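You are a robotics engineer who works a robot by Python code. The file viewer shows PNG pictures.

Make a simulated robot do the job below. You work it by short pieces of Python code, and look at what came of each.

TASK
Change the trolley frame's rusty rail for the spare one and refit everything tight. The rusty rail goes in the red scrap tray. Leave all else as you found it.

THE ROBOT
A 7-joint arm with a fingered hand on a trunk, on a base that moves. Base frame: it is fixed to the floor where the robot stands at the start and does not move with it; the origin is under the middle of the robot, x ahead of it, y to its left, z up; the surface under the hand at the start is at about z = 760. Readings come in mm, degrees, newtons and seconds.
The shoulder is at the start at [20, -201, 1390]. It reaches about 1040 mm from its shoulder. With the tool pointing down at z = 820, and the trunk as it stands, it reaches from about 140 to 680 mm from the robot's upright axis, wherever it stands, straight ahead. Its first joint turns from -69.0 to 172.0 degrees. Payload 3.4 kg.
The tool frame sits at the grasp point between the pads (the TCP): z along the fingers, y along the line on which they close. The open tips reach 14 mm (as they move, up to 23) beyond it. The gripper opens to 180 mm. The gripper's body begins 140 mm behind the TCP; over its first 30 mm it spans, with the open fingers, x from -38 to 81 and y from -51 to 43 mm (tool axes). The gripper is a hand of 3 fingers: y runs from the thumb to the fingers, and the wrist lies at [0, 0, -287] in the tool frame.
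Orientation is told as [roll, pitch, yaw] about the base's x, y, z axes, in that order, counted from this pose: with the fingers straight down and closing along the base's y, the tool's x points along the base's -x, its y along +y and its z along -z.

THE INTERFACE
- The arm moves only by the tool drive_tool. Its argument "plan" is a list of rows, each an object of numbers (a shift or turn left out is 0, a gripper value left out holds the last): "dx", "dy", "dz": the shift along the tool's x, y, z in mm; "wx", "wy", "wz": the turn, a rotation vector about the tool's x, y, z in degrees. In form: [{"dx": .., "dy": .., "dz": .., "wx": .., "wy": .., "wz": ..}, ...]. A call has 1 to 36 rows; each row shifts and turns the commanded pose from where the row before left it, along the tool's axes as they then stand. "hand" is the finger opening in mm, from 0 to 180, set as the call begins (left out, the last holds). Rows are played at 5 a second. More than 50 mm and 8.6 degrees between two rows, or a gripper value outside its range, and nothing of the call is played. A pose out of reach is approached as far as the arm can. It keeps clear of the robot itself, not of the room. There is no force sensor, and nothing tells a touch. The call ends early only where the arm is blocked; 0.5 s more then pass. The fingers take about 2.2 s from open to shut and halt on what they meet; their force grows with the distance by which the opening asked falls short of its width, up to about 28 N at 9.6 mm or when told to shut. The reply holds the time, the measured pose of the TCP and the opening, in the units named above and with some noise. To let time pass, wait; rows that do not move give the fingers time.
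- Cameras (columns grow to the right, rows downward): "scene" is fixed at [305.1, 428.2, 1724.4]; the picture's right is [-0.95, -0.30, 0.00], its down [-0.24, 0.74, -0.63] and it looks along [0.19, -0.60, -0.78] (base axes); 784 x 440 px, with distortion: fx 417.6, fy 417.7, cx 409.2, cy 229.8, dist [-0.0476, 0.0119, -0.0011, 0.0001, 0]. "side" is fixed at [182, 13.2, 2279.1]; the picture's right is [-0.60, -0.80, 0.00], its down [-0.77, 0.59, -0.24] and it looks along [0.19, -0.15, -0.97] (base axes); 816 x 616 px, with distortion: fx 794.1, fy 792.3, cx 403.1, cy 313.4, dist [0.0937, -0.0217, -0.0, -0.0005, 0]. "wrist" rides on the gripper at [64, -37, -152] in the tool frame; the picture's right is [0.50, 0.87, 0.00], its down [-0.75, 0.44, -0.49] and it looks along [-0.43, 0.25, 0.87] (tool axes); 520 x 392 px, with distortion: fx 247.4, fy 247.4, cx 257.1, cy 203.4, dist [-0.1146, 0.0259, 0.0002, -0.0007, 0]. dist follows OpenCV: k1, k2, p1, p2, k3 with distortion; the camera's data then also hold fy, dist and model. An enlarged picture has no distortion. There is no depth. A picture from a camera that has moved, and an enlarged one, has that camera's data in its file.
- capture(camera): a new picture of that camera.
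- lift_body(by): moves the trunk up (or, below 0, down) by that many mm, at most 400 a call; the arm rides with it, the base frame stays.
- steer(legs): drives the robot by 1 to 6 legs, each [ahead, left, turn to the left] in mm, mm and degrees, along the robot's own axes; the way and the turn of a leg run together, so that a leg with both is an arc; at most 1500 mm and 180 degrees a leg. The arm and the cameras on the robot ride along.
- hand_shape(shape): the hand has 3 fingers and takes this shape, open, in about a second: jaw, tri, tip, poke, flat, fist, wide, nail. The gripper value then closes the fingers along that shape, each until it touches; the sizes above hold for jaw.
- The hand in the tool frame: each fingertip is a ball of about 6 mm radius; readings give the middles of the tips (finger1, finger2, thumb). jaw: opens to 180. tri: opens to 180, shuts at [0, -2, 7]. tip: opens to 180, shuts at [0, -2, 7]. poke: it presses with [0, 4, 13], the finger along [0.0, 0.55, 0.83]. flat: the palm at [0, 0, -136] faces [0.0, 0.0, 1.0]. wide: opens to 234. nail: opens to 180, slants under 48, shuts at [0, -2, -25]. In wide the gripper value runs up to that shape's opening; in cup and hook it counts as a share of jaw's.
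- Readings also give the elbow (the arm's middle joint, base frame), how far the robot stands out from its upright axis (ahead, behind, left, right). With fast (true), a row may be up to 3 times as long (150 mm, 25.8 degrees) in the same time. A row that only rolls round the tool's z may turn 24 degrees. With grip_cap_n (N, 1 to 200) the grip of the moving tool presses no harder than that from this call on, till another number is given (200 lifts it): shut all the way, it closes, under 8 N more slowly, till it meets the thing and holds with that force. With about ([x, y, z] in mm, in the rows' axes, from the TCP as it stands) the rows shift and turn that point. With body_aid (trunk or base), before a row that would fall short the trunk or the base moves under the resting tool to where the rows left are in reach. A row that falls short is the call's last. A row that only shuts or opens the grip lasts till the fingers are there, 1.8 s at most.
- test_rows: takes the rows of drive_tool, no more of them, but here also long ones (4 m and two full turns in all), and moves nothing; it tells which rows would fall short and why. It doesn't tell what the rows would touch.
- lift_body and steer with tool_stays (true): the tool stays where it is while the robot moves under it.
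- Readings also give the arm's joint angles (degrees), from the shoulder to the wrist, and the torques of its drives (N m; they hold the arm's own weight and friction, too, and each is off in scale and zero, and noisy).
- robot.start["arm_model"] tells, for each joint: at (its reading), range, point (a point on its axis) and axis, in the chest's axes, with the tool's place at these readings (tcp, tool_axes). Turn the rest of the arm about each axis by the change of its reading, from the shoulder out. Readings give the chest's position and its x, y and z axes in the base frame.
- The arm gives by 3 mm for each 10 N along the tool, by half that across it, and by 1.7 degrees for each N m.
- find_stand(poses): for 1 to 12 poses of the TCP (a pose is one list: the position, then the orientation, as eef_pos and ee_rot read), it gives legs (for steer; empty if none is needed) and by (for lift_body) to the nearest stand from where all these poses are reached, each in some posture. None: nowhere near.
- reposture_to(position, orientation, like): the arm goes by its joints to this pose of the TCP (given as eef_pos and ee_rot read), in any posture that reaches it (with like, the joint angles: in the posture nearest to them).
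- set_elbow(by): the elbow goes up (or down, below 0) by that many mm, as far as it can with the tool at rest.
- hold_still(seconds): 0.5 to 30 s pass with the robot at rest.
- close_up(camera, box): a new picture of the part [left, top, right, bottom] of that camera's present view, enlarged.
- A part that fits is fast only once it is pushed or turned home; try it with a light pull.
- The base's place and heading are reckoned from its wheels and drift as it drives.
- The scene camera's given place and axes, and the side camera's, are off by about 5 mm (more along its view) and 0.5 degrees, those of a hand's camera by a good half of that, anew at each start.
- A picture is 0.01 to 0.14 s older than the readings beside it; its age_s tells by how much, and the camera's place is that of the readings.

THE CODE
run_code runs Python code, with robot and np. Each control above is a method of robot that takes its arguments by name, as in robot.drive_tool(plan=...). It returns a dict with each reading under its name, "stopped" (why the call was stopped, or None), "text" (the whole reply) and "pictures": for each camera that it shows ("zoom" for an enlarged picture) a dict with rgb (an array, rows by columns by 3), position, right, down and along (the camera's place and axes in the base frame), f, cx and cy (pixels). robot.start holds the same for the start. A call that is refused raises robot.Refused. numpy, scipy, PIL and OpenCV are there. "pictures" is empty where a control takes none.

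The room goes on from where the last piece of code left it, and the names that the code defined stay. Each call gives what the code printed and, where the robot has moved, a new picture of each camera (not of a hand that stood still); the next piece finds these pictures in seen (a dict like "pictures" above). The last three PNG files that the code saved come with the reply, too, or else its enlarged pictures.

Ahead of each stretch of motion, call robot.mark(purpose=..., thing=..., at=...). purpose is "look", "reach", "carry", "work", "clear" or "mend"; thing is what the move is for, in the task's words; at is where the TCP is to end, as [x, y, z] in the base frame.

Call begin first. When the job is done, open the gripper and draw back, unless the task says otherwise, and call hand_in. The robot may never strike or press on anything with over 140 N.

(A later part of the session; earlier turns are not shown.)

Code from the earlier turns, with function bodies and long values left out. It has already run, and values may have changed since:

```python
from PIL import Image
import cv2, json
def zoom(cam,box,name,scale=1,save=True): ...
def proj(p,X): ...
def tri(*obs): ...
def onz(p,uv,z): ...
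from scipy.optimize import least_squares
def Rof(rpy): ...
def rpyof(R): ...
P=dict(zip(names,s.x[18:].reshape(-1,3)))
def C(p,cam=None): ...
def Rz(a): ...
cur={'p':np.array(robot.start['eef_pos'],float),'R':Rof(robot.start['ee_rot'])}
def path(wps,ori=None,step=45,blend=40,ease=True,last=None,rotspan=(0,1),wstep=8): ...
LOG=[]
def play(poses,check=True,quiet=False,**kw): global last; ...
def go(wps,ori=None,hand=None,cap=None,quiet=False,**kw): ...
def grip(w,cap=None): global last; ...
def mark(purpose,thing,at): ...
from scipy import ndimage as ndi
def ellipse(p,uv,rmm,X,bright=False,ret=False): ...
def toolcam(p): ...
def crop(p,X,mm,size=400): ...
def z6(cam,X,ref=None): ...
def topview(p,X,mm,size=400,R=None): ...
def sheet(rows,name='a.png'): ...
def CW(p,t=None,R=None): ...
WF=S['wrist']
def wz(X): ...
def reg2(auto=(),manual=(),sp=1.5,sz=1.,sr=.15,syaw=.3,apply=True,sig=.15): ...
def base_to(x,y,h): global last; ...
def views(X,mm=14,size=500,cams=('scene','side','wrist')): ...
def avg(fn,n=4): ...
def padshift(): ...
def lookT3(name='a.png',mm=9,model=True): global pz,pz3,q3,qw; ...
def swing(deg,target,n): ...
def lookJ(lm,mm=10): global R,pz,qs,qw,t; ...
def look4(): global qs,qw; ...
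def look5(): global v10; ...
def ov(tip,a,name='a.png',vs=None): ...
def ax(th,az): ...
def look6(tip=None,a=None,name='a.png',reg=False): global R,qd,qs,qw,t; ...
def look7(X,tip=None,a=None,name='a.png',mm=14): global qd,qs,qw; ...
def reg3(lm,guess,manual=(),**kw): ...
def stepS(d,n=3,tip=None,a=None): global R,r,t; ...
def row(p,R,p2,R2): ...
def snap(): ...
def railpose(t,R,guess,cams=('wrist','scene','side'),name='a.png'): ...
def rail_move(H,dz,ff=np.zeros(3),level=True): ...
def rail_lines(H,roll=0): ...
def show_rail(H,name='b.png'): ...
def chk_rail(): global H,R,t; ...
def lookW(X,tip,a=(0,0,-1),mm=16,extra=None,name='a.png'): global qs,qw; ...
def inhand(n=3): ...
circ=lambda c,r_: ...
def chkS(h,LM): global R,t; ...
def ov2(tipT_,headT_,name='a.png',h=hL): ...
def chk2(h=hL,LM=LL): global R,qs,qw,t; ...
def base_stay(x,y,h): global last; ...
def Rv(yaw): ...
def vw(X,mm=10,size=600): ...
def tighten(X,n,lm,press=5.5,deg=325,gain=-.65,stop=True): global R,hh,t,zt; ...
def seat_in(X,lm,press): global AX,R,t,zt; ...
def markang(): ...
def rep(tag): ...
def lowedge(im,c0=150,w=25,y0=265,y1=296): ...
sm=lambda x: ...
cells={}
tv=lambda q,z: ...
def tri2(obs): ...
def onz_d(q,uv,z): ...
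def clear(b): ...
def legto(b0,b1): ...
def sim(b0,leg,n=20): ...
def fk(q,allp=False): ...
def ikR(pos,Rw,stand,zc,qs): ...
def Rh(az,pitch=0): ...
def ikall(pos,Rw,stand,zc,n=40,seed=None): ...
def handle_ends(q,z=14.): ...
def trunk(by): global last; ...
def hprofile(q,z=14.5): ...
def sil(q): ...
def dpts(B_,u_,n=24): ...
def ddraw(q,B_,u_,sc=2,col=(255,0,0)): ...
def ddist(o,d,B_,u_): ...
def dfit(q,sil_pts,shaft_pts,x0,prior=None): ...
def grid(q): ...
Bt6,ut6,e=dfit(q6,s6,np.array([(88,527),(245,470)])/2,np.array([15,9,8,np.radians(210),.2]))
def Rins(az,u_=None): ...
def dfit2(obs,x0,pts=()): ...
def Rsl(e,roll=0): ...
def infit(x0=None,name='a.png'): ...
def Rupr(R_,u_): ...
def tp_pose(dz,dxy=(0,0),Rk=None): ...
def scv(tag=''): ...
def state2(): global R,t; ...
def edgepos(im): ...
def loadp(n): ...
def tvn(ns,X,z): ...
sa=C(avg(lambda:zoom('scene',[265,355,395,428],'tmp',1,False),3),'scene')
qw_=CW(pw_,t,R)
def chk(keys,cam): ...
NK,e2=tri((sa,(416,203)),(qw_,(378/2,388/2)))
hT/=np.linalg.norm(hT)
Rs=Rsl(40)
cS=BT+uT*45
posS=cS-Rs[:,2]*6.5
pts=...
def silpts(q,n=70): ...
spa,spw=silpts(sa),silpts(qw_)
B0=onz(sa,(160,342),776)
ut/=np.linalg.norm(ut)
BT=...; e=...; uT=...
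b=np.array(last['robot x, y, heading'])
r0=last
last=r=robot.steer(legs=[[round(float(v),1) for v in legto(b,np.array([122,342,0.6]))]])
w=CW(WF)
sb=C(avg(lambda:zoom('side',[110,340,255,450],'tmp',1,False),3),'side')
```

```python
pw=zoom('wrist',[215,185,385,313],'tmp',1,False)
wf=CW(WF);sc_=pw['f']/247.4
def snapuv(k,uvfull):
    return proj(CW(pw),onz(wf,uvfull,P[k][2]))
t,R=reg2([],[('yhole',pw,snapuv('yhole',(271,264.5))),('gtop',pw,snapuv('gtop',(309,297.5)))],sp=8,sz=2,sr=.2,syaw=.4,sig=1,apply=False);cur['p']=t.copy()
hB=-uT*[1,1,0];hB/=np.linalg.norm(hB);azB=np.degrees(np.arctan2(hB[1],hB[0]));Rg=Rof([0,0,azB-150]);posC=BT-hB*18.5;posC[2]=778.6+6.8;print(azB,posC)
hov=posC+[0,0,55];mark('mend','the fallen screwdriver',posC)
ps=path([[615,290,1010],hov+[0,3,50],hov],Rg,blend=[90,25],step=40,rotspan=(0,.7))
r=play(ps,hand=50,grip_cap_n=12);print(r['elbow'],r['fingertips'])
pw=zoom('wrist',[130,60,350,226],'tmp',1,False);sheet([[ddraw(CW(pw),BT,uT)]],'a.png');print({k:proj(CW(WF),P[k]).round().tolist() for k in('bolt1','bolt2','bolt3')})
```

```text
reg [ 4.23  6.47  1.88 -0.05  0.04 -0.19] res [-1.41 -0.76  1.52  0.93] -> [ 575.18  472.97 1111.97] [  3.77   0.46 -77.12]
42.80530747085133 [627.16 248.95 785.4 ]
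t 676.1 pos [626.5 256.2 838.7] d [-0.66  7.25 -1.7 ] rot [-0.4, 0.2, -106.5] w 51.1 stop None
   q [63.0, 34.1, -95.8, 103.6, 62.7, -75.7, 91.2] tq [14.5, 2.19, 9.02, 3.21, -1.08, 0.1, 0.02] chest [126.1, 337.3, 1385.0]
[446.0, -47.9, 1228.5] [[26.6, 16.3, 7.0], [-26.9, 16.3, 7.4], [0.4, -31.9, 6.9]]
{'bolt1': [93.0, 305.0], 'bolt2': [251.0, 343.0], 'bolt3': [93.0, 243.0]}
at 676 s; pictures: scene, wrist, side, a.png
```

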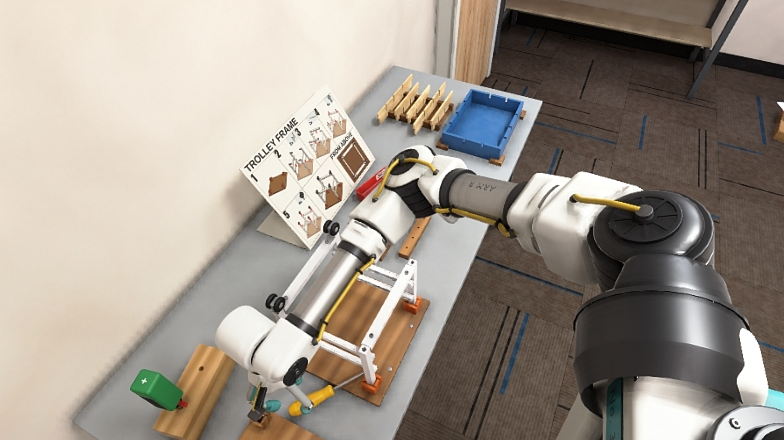

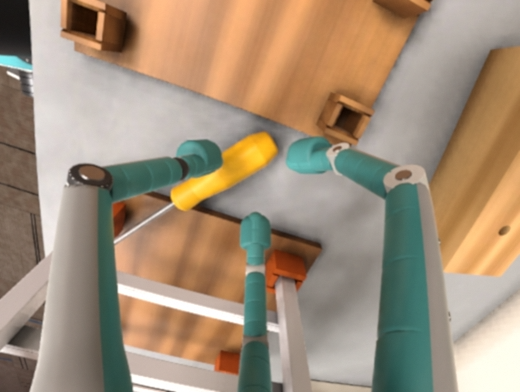

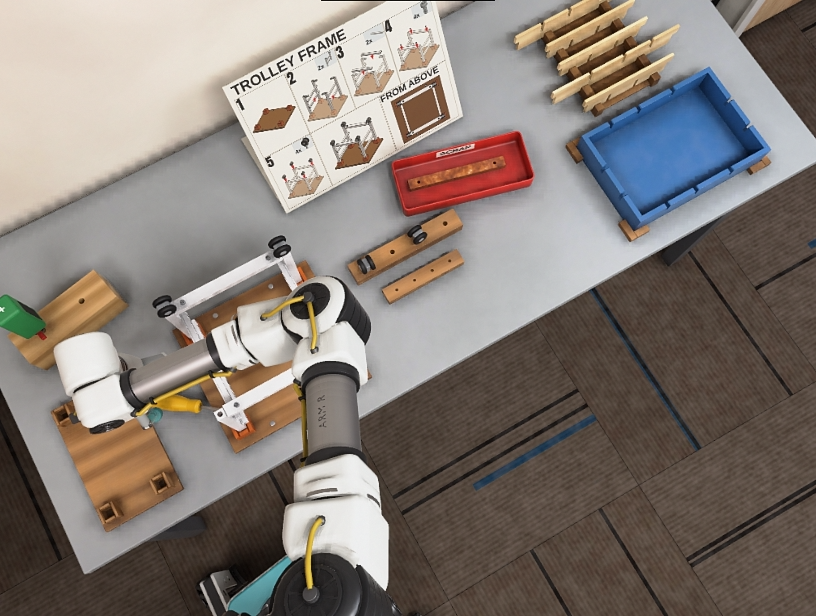

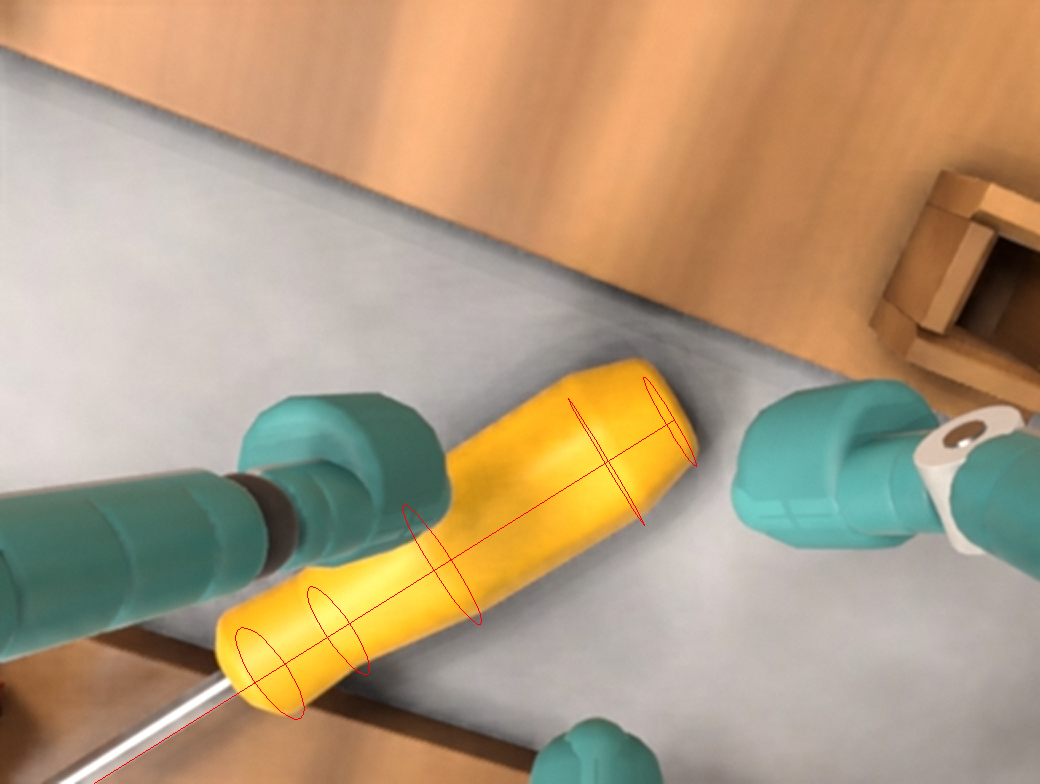

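```python
def regdrv(pw,sil,shaft,B_,u_,sz=1.5,extra=()):
    t0,R0_=cur['p'],cur['R'];rings=dpts(B_,u_,48)
    def f(x):
        q=CW(pw,t0+x[:3],Rz(x[3])@R0_);g=[proj(q,k) for k in rings];hs=[cv2.convexHull(np.r_[g[k],g[k+1]].astype(np.float32)*20) for k in range(len(g)-1)];mm=np.linalg.norm(B_-q['position'])/q['f']
        r_=[mm*max(cv2.pointPolygonTest(h_,(float(p_[0]*20),float(p_[1]*20)),True) for h_ in hs)/20/.7 for p_ in sil]
        a_,b_=proj(q,np.array([B_+u_*100,B_+u_*190]));e_=(b_-a_)/np.linalg.norm(b_-a_);r_+=[mm*(e_[0]*(p_[1]-a_[1])-e_[1]*(p_[0]-a_[0]))/.5 for p_ in shaft]
        for X,p2,uv in extra:
            q2=CW(p2,t0+x[:3],Rz(x[3])@R0_);r_+=list((proj(q2,X)-uv)*np.linalg.norm(X-q2['position'])/q2['f']/.3)
        return np.r_[r_,x/[5,5,sz,.4]]
    s=least_squares(f,np.zeros(4),jac=lambda x:np.array([(f(x+h_)-f(x-h_))/(2*h_.sum()) for h_ in np.diag([.2,.2,.2,.1])]).T);print('regdrv',s.x.round(2),np.abs(s.fun).mean().round(2));return t0+s.x[:3],Rz(s.x[3])@R0_
py=wz(P['yhole']);qy=CW(py);uvy=ellipse(qy,proj(qy,P['yhole']),5.3,P['yhole'],ret=True);print(uvy[:2],proj(qy,P['yhole']))
sil=np.array([(460,446),(510,413),(565,378),(600,366),(640,359),(670,393),(697,440),(693,462),(670,490),(640,520),(560,568),(480,615),(420,640),(370,663),(330,692),(295,714),(255,706),(222,668),(219,625),(260,598)])/2
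t,R=regdrv(pw,sil,np.array([(215,690),(90,770)])/2,BT,uT,extra=[(P['yhole'],py,uvy[0])]);q=CW(pw,t,R);sheet([[ddraw(q,BT,uT)]],'a.png')
for uv in[(990,185),(975,222),(922,322),(945,335),(912,360),(997,234)]: print(uv,onz(q,np.array(uv)/2,801).round(1))
print('board edge',onz(q,(700/2,322/2),772),onz(q,(800/2,358/2),772))
for R_ in(29,31): print([(posC-hB*3+Rg@v).round() for v in(np.array([.866*R_,.5*R_,6.8]),np.array([.866*(R_+19),.5*(R_+19),-21]))])
```

```text
(array([418.5 , 183.13]), np.float64(0.14047275388191238)) [387.6  193.37]
regdrv [ 2.16 -3.5  -3.95 -0.25] 1.16
(990, 185) [678.5 313.7 801. ]
(975, 222) [678.2 308.  801. ]
(922, 322) [675.4 291.5 801. ]
(945, 335) [680.  290.4 801. ]
(912, 360) [676.  285.2 801. ]
(997, 234) [682.3 307.1 801. ]
board edge [642.91 278.46 772.  ] [663.81 276.11 772.  ]
[array([646., 267., 779.]), array([660., 280., 806.])]
[array([648., 268., 779.]), array([662., 281., 806.])]
at 676 s; pictures: a.png
```

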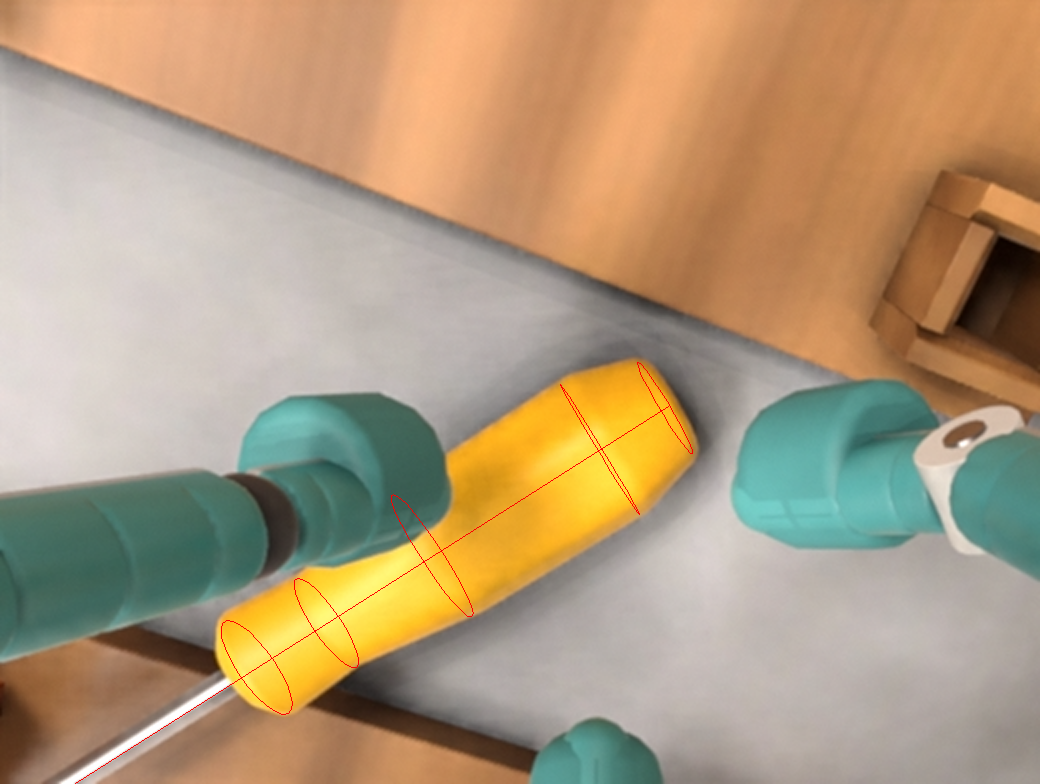

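```python
cur['p']=np.r_[t[:2],837.5];cur['R']=Rz(-.25)@cur['R'];zr=last['eef_pos'][2]-837.5
r=go([posC+[0,0,24],posC],Rg,step=16,blend=10,rotspan=(0,.5));print(r['eef_pos'][2]-zr-posC[2])
pw=zoom('wrist',[155,105,345,248],'tmp',1,False);sheet([[ddraw(CW(pw),BT,uT)]],'a.png')
sheet([[crop(C(z6('scene',posC)),posC,60,700)['rgb']]],'b.png')
```

```text
t 677.6 pos [624.  260.6 785.6] d [-3.16 11.65  0.2 ] rot [-0.4, 0.2, -106.5] w 51.1 stop None
   q [58.8, 31.4, -97.0, 97.4, 59.3, -71.7, 89.8] tq [13.94, 1.78, 8.49, 3.1, -1.05, 0.08, 0.04] chest [126.1, 337.4, 1385.0]
-1.0
at 678 s; pictures: scene, wrist, side, a.png, b.png
```

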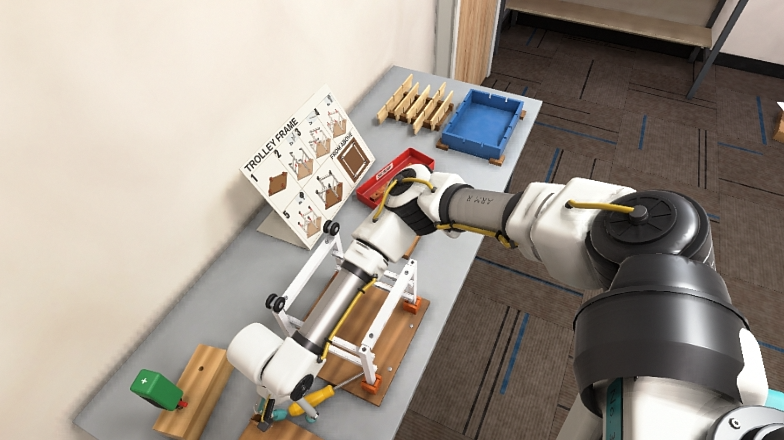

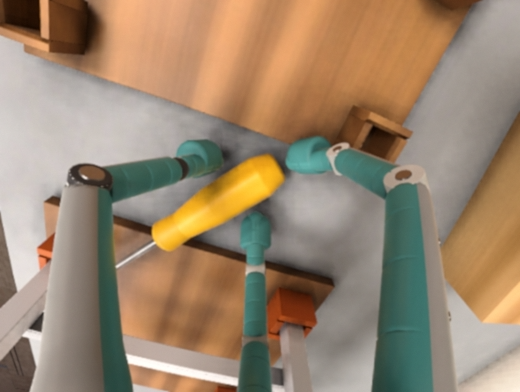

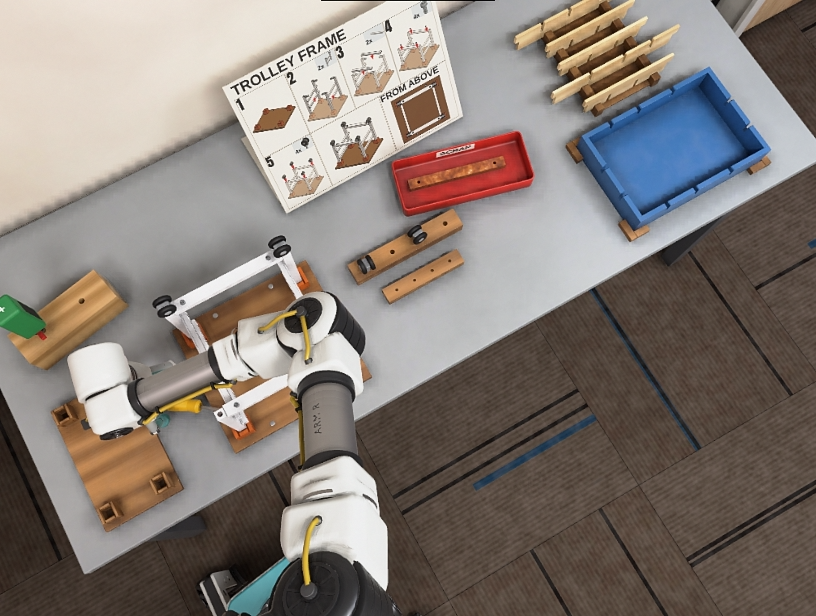

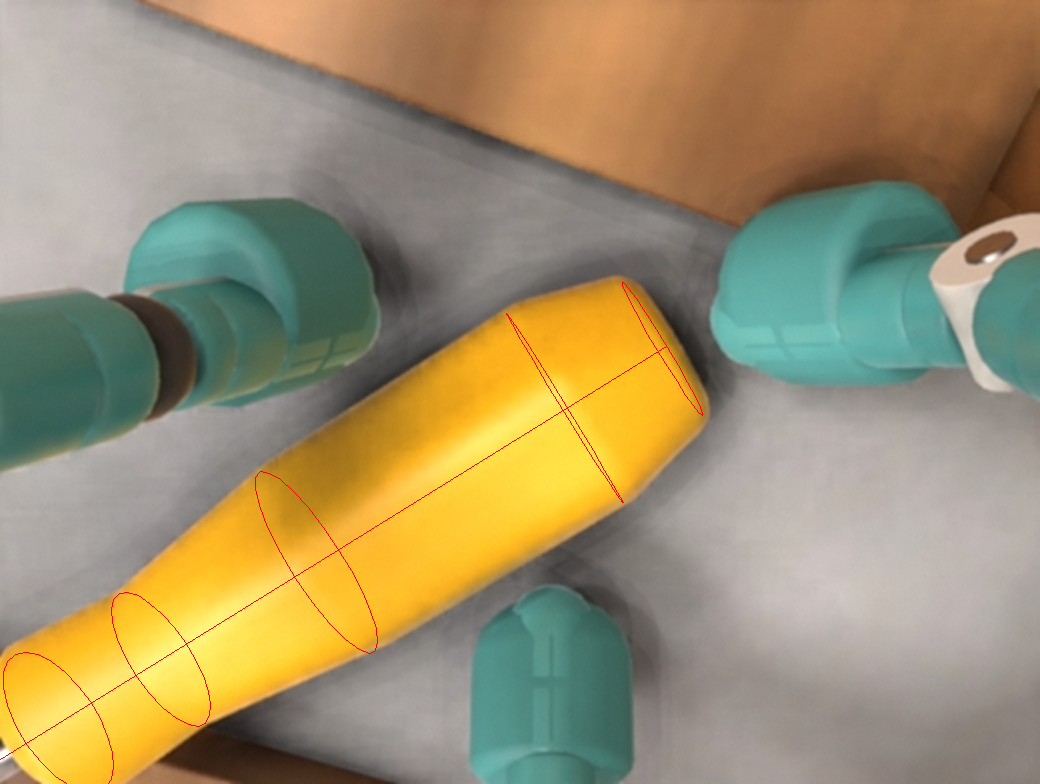

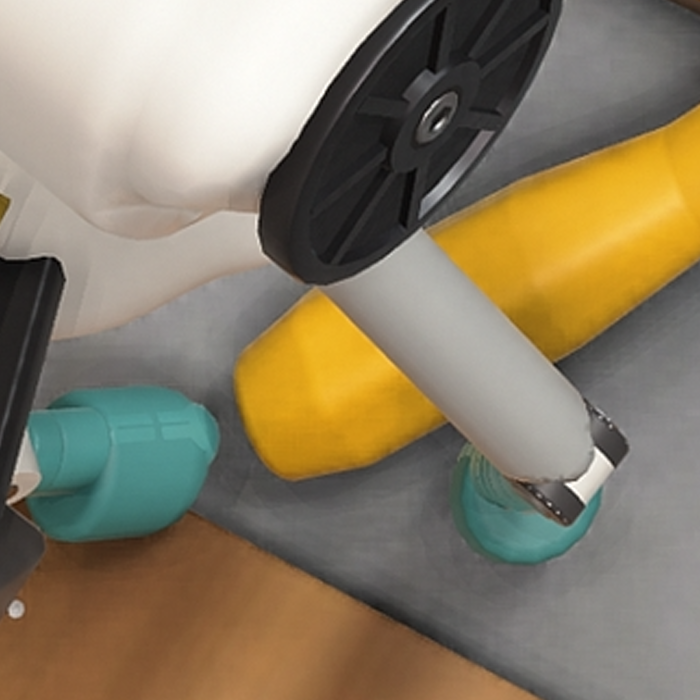

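```python
r=grip(29,12)
p0=cur['p'].copy();mark('mend','the fallen screwdriver',p0+[7,7,32])
r=play([(p0+np.array(v),cur['R']) for v in([0,0,3],[1,1,9],[3,3,17],[5,5,25],[7,7,32])]);print(r['fingertips'])
pw=zoom('wrist',[115,125,305,268],'tmp',1,False);sheet([[ddraw(toolcam(pw),Bt6,ut6)]],'a.png')
Xc=np.array([570,200,810.]);va=crop(C(z6('scene',Xc)),Xc,110,800);sheet([[va['rgb']]],'b.png')
```

```text
t 679.1 pos [623.9 260.5 786.1] d [-3.26 11.55  0.7 ] rot [-0.4, 0.2, -106.5] w 32.4 stop None
   q [58.8, 31.4, -97.0, 97.5, 59.3, -71.7, 89.8] tq [13.76, 2.52, 8.15, 2.99, -0.78, 0.02, -0.03] chest [125.9, 337.4, 1385.0]
   tips [[13.4, 8.2, 4.8], [-16.0, 9.7, 5.5], [-0.1, -20.4, 6.0]]
t 680.8 pos [630.2 268.7 817.9] d [-3.96 12.75  0.5 ] rot [-0.2, 0.3, -106.6] w 31.1 stop None
   q [61.3, 31.6, -96.1, 100.0, 61.4, -74.3, 90.7] tq [14.87, 1.17, 9.47, 3.08, -0.82, -0.17, -0.02] chest [125.5, 337.2, 1386.6]
[[13.0, 9.2, 4.4], [-16.4, 9.3, 6.3], [-0.1, -20.4, 6.0]]
at 681 s; pictures: scene, wrist, side, a.png, b.png
```

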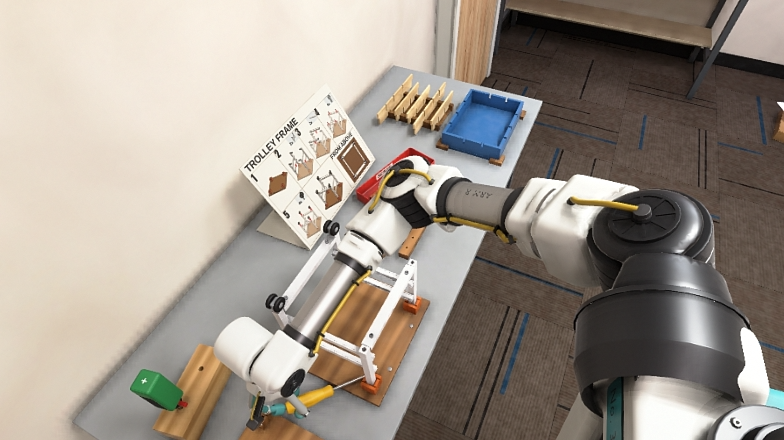

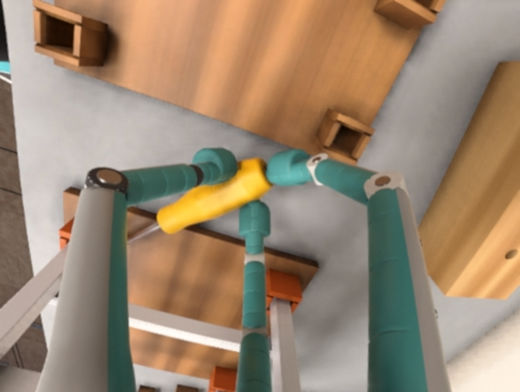

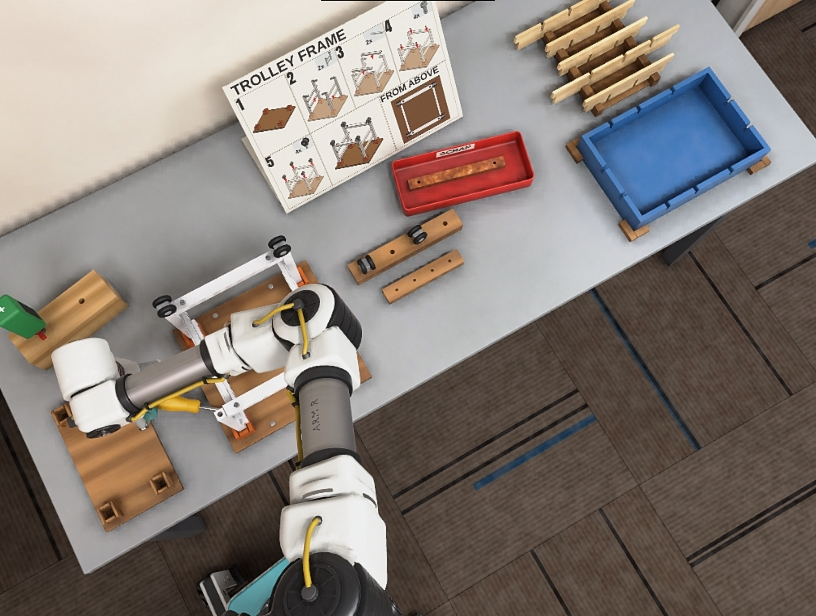

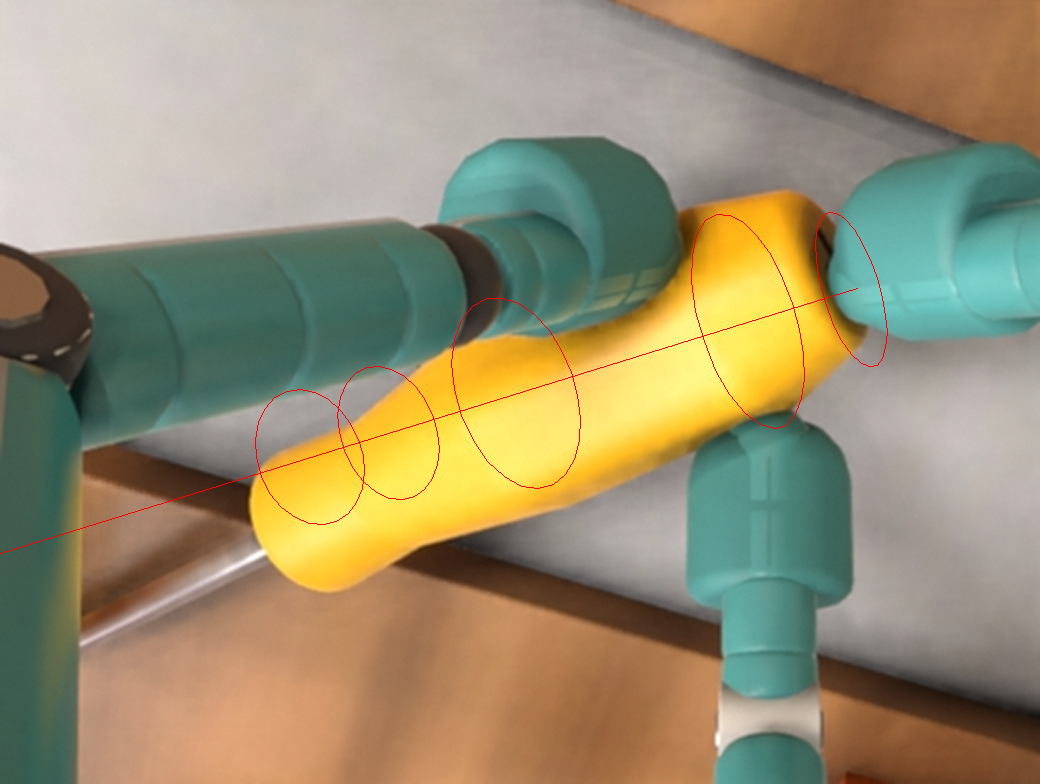

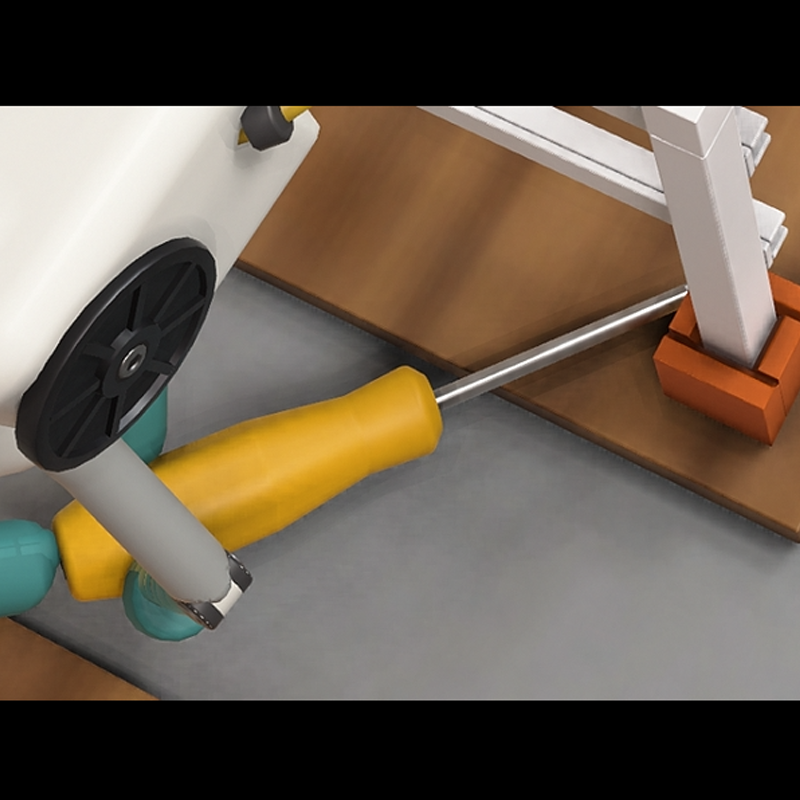

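```python
p0=cur['p'].copy();azL=162.;posL=np.array([597,245,840.])
mark('mend','the fallen screwdriver',posL)
def seq(keys,step=22,wstep=7.5):
    """smooth rows through (position, yaw) keys"""
    from scipy.interpolate import PchipInterpolator
    K=np.array([np.r_[k[0],k[1]] for k in keys],float);d=np.maximum(np.linalg.norm(np.diff(K[:,:3],axis=0),axis=1)/step,np.abs(np.diff(K[:,3]))/wstep);s=np.r_[0,np.cumsum(d)];f=PchipInterpolator(s,K);n=int(s[-1])
    while True:
        w=np.minimum(1,np.minimum((np.arange(n)+1)/2.5,(n-np.arange(n))/3.));g=np.cumsum(w)/w.sum()*s[-1];Q=np.r_[K[:1],f(g)]
        if np.abs(np.diff(Q[:,3])).max()<=8.2 and np.linalg.norm(np.diff(Q[:,:3],axis=0),axis=1).max()<=step*1.2: return [(q[:3],Rz(q[3]-K[0,3])@cur['R']) for q in Q[1:]]
        n+=1
y0=rpyof(cur['R'])[2]
ps=seq([(p0,y0),(p0+[8,40,30],y0),([615,350,868],y0+8),([590,362,872],y0+50),([585,330,868],y0+92),(posL+[0,12,16],azL-152),(posL,azL-150)])
uh_=np.array([-.85,-.5,.12]);print(len(ps));print([(p_+R_@(uh_*176)).round().tolist() for p_,R_ in ps[::2]])
r=play(ps);print(r['fingertips'])
pw=zoom('wrist',[115,125,305,268],'tmp',1,False);sheet([[ddraw(toolcam(pw),Bt6,ut6)]],'a.png')
Xc=np.array([670,220,825.]);va=crop(C(z6('scene',Xc)),Xc,120,800);vb=crop(C(z6('side',Xc)),Xc,120,800);sheet([[va['rgb'],vb['rgb']]],'b.png')
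```

```text
24
[[509.0, 145.0, 802.0], [514.0, 175.0, 824.0], [507.0, 208.0, 841.0], [507.0, 214.0, 848.0], [530.0, 200.0, 850.0], [569.0, 190.0, 851.0], [609.0, 189.0, 851.0], [648.0, 192.0, 850.0], [684.0, 199.0, 848.0], [717.0, 208.0, 846.0], [751.0, 203.0, 840.0], [761.0, 192.0, 826.0]]
t 686.7 pos [595.2 255.3 840.6] d [-1.8 10.3  0.6] rot [0.4, 0.1, 12.8] w 29.4 stop None
   q [74.7, 34.6, -112.7, 110.0, 65.5, -65.9, -18.9] tq [13.93, 0.74, 9.24, 1.91, -0.85, -0.1, 0.03] chest [126.4, 337.2, 1386.5]
[[17.0, 10.4, 7.1], [-18.2, 9.9, 6.9], [0.2, -20.9, 6.7]]
at 687 s; pictures: scene, wrist, side, a.png, b.png
```

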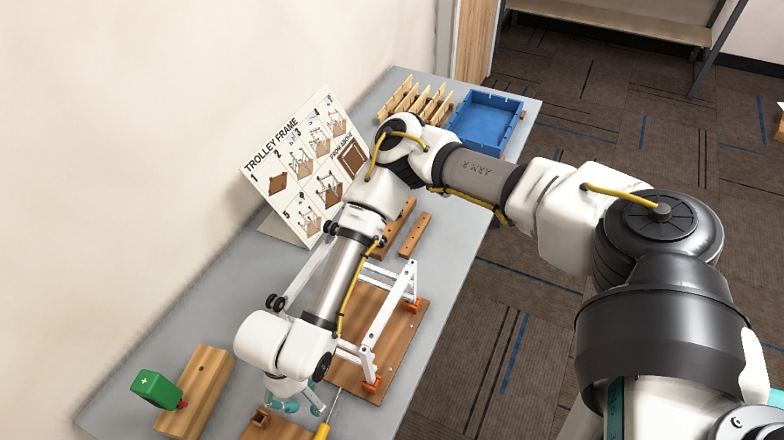

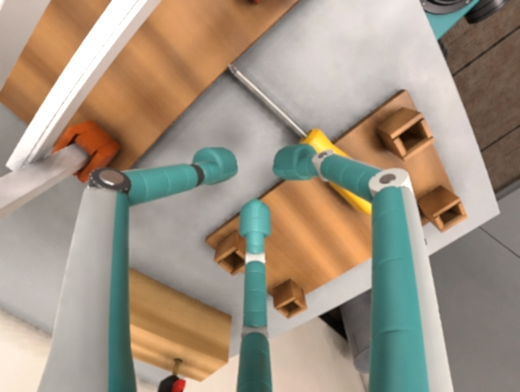

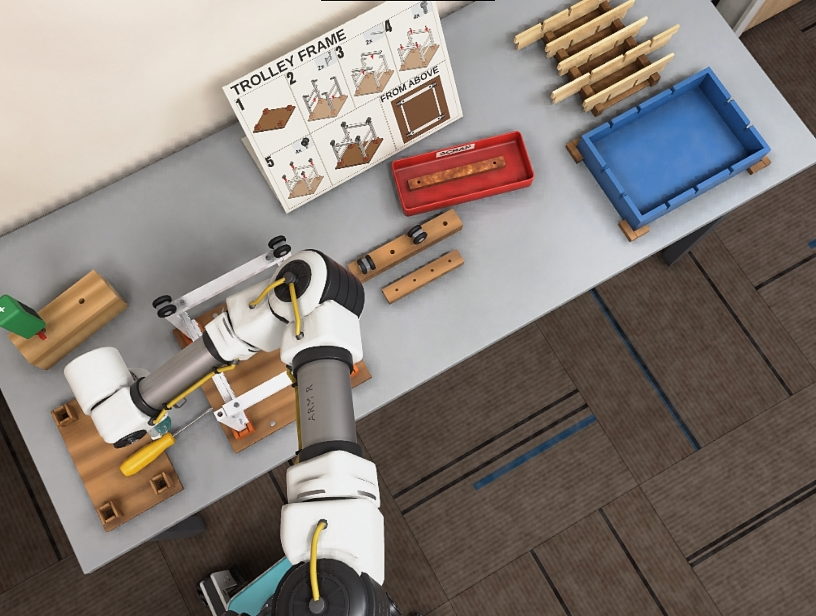

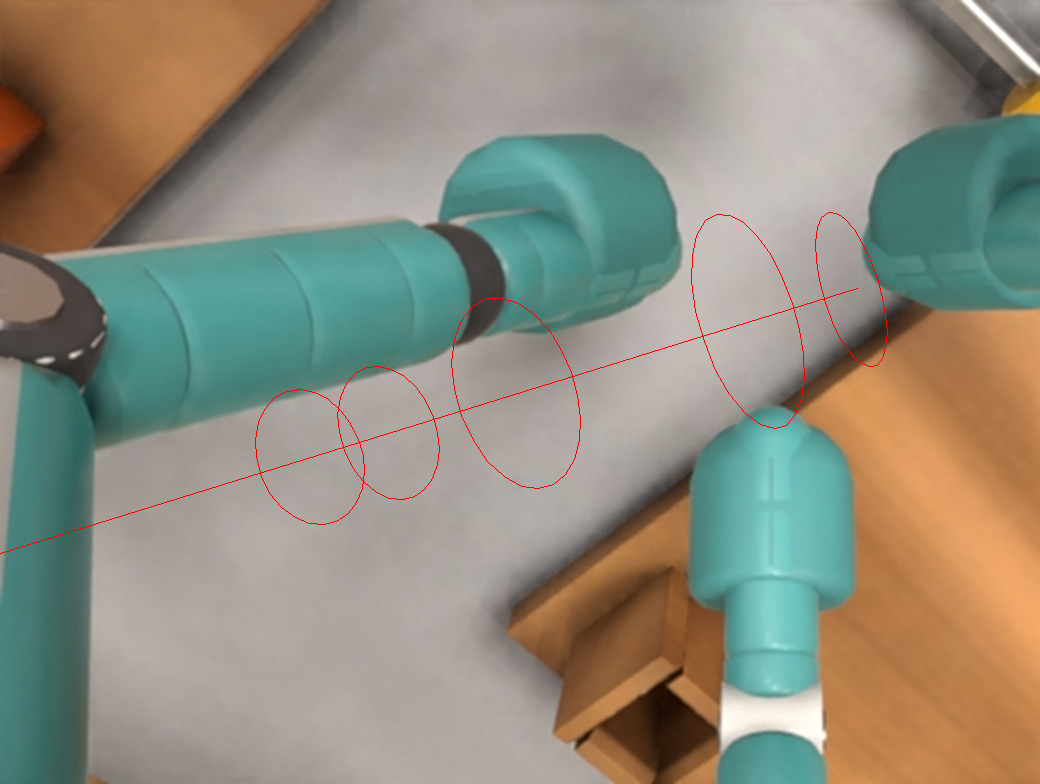

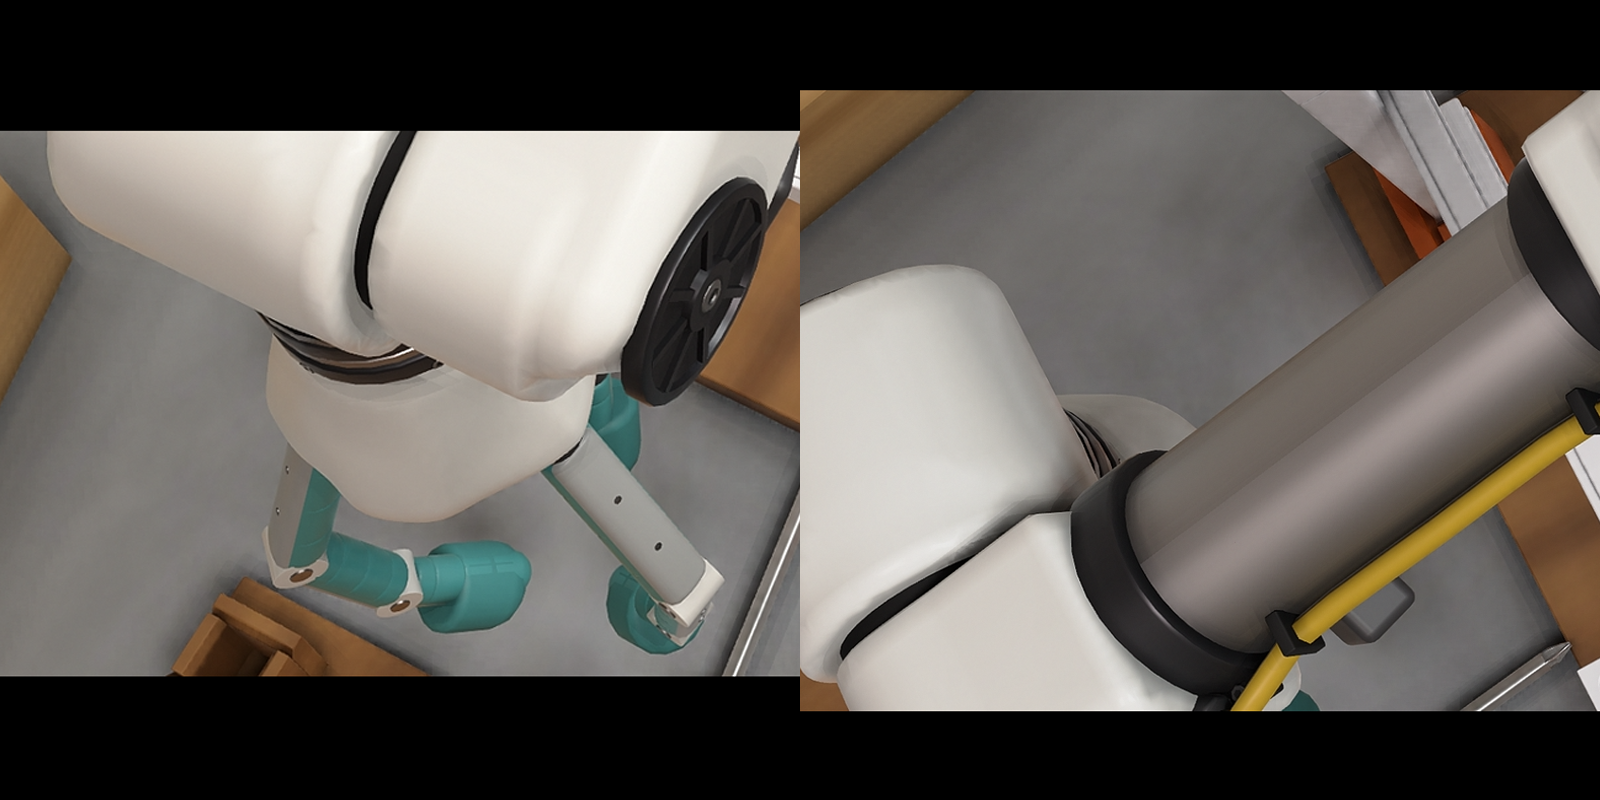

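```python
import inspect
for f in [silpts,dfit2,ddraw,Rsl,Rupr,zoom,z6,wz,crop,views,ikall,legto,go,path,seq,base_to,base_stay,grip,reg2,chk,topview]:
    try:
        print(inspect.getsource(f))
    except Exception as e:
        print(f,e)
print(len(cells))
```

```text
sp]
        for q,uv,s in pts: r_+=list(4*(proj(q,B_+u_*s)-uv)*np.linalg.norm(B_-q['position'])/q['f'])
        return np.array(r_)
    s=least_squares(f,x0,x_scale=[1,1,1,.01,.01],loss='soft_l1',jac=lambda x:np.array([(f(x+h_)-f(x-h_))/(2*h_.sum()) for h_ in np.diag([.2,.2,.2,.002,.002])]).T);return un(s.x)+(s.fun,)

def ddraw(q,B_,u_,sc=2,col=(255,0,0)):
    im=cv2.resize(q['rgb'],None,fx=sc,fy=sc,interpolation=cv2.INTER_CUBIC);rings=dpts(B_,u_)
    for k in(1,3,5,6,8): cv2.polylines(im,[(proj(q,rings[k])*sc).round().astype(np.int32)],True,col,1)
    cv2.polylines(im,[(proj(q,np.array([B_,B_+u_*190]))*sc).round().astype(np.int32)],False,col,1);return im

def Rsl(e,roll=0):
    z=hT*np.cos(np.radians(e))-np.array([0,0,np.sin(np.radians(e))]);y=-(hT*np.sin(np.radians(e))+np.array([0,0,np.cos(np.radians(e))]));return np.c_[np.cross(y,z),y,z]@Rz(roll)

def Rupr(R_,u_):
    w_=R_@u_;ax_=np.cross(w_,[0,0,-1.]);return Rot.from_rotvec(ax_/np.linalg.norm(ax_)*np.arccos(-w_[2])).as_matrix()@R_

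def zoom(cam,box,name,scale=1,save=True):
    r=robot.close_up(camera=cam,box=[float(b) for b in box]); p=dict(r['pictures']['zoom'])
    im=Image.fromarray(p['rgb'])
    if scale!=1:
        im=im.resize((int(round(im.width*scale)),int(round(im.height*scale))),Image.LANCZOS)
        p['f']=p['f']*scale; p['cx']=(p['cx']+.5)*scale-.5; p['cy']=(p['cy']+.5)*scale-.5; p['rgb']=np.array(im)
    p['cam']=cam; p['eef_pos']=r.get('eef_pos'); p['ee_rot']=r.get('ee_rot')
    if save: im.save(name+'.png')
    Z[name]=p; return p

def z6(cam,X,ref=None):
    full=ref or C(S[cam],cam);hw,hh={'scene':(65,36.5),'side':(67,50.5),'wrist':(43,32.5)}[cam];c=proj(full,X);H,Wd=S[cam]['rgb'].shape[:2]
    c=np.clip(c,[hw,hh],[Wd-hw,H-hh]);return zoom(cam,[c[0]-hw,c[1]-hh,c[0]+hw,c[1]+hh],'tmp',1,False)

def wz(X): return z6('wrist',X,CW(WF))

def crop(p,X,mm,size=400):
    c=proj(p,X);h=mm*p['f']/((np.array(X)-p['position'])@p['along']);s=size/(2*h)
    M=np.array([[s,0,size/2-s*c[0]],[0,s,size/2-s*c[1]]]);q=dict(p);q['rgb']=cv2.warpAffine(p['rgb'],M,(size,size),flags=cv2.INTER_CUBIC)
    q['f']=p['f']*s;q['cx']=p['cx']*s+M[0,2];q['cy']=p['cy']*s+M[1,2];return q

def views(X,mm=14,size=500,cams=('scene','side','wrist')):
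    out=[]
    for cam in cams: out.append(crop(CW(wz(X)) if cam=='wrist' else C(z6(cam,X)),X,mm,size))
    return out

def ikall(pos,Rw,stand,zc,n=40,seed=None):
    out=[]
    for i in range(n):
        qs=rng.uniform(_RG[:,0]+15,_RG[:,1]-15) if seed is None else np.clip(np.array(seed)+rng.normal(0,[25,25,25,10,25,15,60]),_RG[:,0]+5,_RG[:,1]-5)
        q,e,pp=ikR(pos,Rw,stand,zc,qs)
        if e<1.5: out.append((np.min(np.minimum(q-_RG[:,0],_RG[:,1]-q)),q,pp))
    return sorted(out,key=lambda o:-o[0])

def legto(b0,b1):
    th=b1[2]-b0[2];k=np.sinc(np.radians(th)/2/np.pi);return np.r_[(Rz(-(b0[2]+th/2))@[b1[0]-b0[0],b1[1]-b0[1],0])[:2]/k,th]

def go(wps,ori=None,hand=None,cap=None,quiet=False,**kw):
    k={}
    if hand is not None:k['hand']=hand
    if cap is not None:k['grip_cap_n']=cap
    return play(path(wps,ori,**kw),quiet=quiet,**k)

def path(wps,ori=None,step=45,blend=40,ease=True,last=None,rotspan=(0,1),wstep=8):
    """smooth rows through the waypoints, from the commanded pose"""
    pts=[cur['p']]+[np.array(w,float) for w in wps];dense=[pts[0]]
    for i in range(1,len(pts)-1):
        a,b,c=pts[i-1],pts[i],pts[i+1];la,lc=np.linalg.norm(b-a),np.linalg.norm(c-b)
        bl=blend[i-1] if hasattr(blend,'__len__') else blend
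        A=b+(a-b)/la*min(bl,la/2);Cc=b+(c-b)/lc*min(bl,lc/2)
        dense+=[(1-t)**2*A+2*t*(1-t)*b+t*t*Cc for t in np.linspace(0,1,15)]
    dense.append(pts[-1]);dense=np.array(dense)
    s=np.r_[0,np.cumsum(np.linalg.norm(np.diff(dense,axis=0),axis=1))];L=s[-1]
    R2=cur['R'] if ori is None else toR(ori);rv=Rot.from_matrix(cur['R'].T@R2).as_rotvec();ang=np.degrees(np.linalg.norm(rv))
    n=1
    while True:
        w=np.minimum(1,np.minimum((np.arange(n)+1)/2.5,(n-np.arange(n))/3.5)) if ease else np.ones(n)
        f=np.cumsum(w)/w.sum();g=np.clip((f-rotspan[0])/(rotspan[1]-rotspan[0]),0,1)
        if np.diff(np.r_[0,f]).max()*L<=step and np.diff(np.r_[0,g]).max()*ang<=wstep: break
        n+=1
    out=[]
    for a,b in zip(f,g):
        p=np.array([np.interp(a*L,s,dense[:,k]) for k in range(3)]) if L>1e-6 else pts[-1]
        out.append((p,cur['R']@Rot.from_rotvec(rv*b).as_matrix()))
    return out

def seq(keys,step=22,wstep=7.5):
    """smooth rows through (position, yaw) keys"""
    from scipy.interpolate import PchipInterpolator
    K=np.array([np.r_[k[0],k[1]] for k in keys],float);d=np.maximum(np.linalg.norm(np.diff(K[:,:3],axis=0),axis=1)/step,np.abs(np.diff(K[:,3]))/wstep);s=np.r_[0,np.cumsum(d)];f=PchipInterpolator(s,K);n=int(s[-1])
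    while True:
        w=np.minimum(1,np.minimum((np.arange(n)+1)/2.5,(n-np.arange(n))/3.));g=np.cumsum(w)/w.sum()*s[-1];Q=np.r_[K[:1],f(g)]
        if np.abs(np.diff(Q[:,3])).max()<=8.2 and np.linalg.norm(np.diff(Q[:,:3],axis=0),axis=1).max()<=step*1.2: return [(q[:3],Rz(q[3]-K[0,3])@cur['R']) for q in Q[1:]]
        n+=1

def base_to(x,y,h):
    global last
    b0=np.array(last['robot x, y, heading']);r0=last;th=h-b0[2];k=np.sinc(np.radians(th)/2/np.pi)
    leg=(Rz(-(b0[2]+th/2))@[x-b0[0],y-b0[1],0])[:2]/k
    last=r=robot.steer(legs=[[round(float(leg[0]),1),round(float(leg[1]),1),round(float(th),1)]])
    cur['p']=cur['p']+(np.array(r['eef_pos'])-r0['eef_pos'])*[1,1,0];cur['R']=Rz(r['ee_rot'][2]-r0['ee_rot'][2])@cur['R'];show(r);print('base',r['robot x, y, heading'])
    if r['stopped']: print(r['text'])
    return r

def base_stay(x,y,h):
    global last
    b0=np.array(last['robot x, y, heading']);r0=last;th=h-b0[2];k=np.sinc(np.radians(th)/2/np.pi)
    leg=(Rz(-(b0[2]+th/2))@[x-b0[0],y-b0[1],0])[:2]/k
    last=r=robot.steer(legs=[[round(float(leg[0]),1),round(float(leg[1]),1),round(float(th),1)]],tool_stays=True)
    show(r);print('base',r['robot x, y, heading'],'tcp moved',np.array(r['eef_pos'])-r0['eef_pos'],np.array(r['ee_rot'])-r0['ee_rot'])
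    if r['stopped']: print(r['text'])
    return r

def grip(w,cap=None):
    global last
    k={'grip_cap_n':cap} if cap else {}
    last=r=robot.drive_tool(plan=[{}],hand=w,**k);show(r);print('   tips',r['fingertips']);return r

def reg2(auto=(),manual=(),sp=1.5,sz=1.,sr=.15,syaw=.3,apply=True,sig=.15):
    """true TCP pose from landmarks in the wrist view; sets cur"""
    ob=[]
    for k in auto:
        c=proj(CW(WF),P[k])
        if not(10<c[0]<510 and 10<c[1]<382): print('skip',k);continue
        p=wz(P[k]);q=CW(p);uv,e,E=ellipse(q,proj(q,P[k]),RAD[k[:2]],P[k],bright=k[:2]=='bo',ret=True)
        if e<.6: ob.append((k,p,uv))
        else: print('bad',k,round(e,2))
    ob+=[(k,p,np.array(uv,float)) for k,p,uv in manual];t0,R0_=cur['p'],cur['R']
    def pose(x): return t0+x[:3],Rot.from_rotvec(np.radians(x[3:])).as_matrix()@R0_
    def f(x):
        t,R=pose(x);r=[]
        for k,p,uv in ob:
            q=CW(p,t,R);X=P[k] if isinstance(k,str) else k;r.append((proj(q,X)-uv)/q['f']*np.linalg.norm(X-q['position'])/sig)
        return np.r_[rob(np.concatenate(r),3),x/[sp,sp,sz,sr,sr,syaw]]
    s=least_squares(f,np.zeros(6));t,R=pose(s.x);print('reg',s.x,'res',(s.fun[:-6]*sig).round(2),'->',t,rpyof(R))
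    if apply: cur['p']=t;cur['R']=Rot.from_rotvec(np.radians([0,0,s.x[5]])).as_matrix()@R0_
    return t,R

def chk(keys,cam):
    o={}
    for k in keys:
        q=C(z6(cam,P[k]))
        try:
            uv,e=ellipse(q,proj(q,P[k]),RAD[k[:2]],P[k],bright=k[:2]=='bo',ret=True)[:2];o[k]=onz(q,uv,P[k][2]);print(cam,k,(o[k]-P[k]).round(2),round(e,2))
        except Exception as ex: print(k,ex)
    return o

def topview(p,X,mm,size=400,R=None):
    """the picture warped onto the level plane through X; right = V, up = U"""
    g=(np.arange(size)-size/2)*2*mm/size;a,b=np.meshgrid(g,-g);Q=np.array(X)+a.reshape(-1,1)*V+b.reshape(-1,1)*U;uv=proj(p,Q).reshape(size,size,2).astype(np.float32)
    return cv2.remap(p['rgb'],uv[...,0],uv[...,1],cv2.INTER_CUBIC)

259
at 687 s; pictures: none, as the robot has not moved
```

```python
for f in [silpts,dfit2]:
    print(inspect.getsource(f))
print(cells[-1]); print('-----'); print(cells[-2]); print('-----');print(cells[-3])
Xd=np.array([557,280,785.])
a=zoom('side',[70,370,270,520],'a'); b=zoom('scene',[170,100,400,230],'b')
r=robot.capture(camera='scene');Image.fromarray(r['pictures']['scene']['rgb']).resize((1568,880),Image.LANCZOS).save('b.png')
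r=robot.capture(camera='wrist');Image.fromarray(r['pictures']['wrist']['rgb']).resize((1040,784),Image.LANCZOS).save('c.png')
```

```text
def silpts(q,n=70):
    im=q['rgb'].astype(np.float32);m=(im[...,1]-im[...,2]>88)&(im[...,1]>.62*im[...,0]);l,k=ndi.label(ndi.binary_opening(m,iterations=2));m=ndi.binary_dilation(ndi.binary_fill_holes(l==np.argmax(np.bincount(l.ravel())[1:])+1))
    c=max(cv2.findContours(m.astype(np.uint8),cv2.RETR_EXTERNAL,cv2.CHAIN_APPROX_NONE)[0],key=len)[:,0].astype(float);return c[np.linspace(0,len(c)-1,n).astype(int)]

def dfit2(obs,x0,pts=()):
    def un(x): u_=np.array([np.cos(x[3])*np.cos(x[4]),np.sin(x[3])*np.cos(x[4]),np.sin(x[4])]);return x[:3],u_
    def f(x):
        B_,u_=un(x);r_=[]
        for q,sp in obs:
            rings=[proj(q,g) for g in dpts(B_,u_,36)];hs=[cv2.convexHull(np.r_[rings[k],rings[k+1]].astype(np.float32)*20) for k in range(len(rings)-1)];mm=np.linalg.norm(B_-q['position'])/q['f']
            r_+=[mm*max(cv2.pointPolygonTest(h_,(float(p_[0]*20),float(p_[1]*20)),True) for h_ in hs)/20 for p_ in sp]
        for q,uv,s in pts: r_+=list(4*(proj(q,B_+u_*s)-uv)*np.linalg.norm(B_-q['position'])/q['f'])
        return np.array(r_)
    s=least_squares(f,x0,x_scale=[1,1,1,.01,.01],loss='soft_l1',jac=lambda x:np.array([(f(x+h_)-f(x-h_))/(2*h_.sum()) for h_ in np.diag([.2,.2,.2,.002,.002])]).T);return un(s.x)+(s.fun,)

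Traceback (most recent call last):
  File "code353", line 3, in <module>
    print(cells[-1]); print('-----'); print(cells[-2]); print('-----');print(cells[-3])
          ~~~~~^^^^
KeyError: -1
at 687 s; pictures: none, as the robot has not moved
```

```python
Xd=np.array([557,280,785.])
a=zoom('side',[70,370,270,520],'a')
r=robot.capture(camera='scene');Image.fromarray(r['pictures']['scene']['rgb']).resize((1568,880),Image.LANCZOS).save('b.png')
r=robot.capture(camera='wrist');Image.fromarray(r['pictures']['wrist']['rgb']).resize((1040,784),Image.LANCZOS).save('c.png')
print(type(cells),list(cells)[-5:])
```

```text
<class 'dict'> [255, 256, 257, 258, 259]
at 687 s; pictures: a.png, b.png, c.png
```

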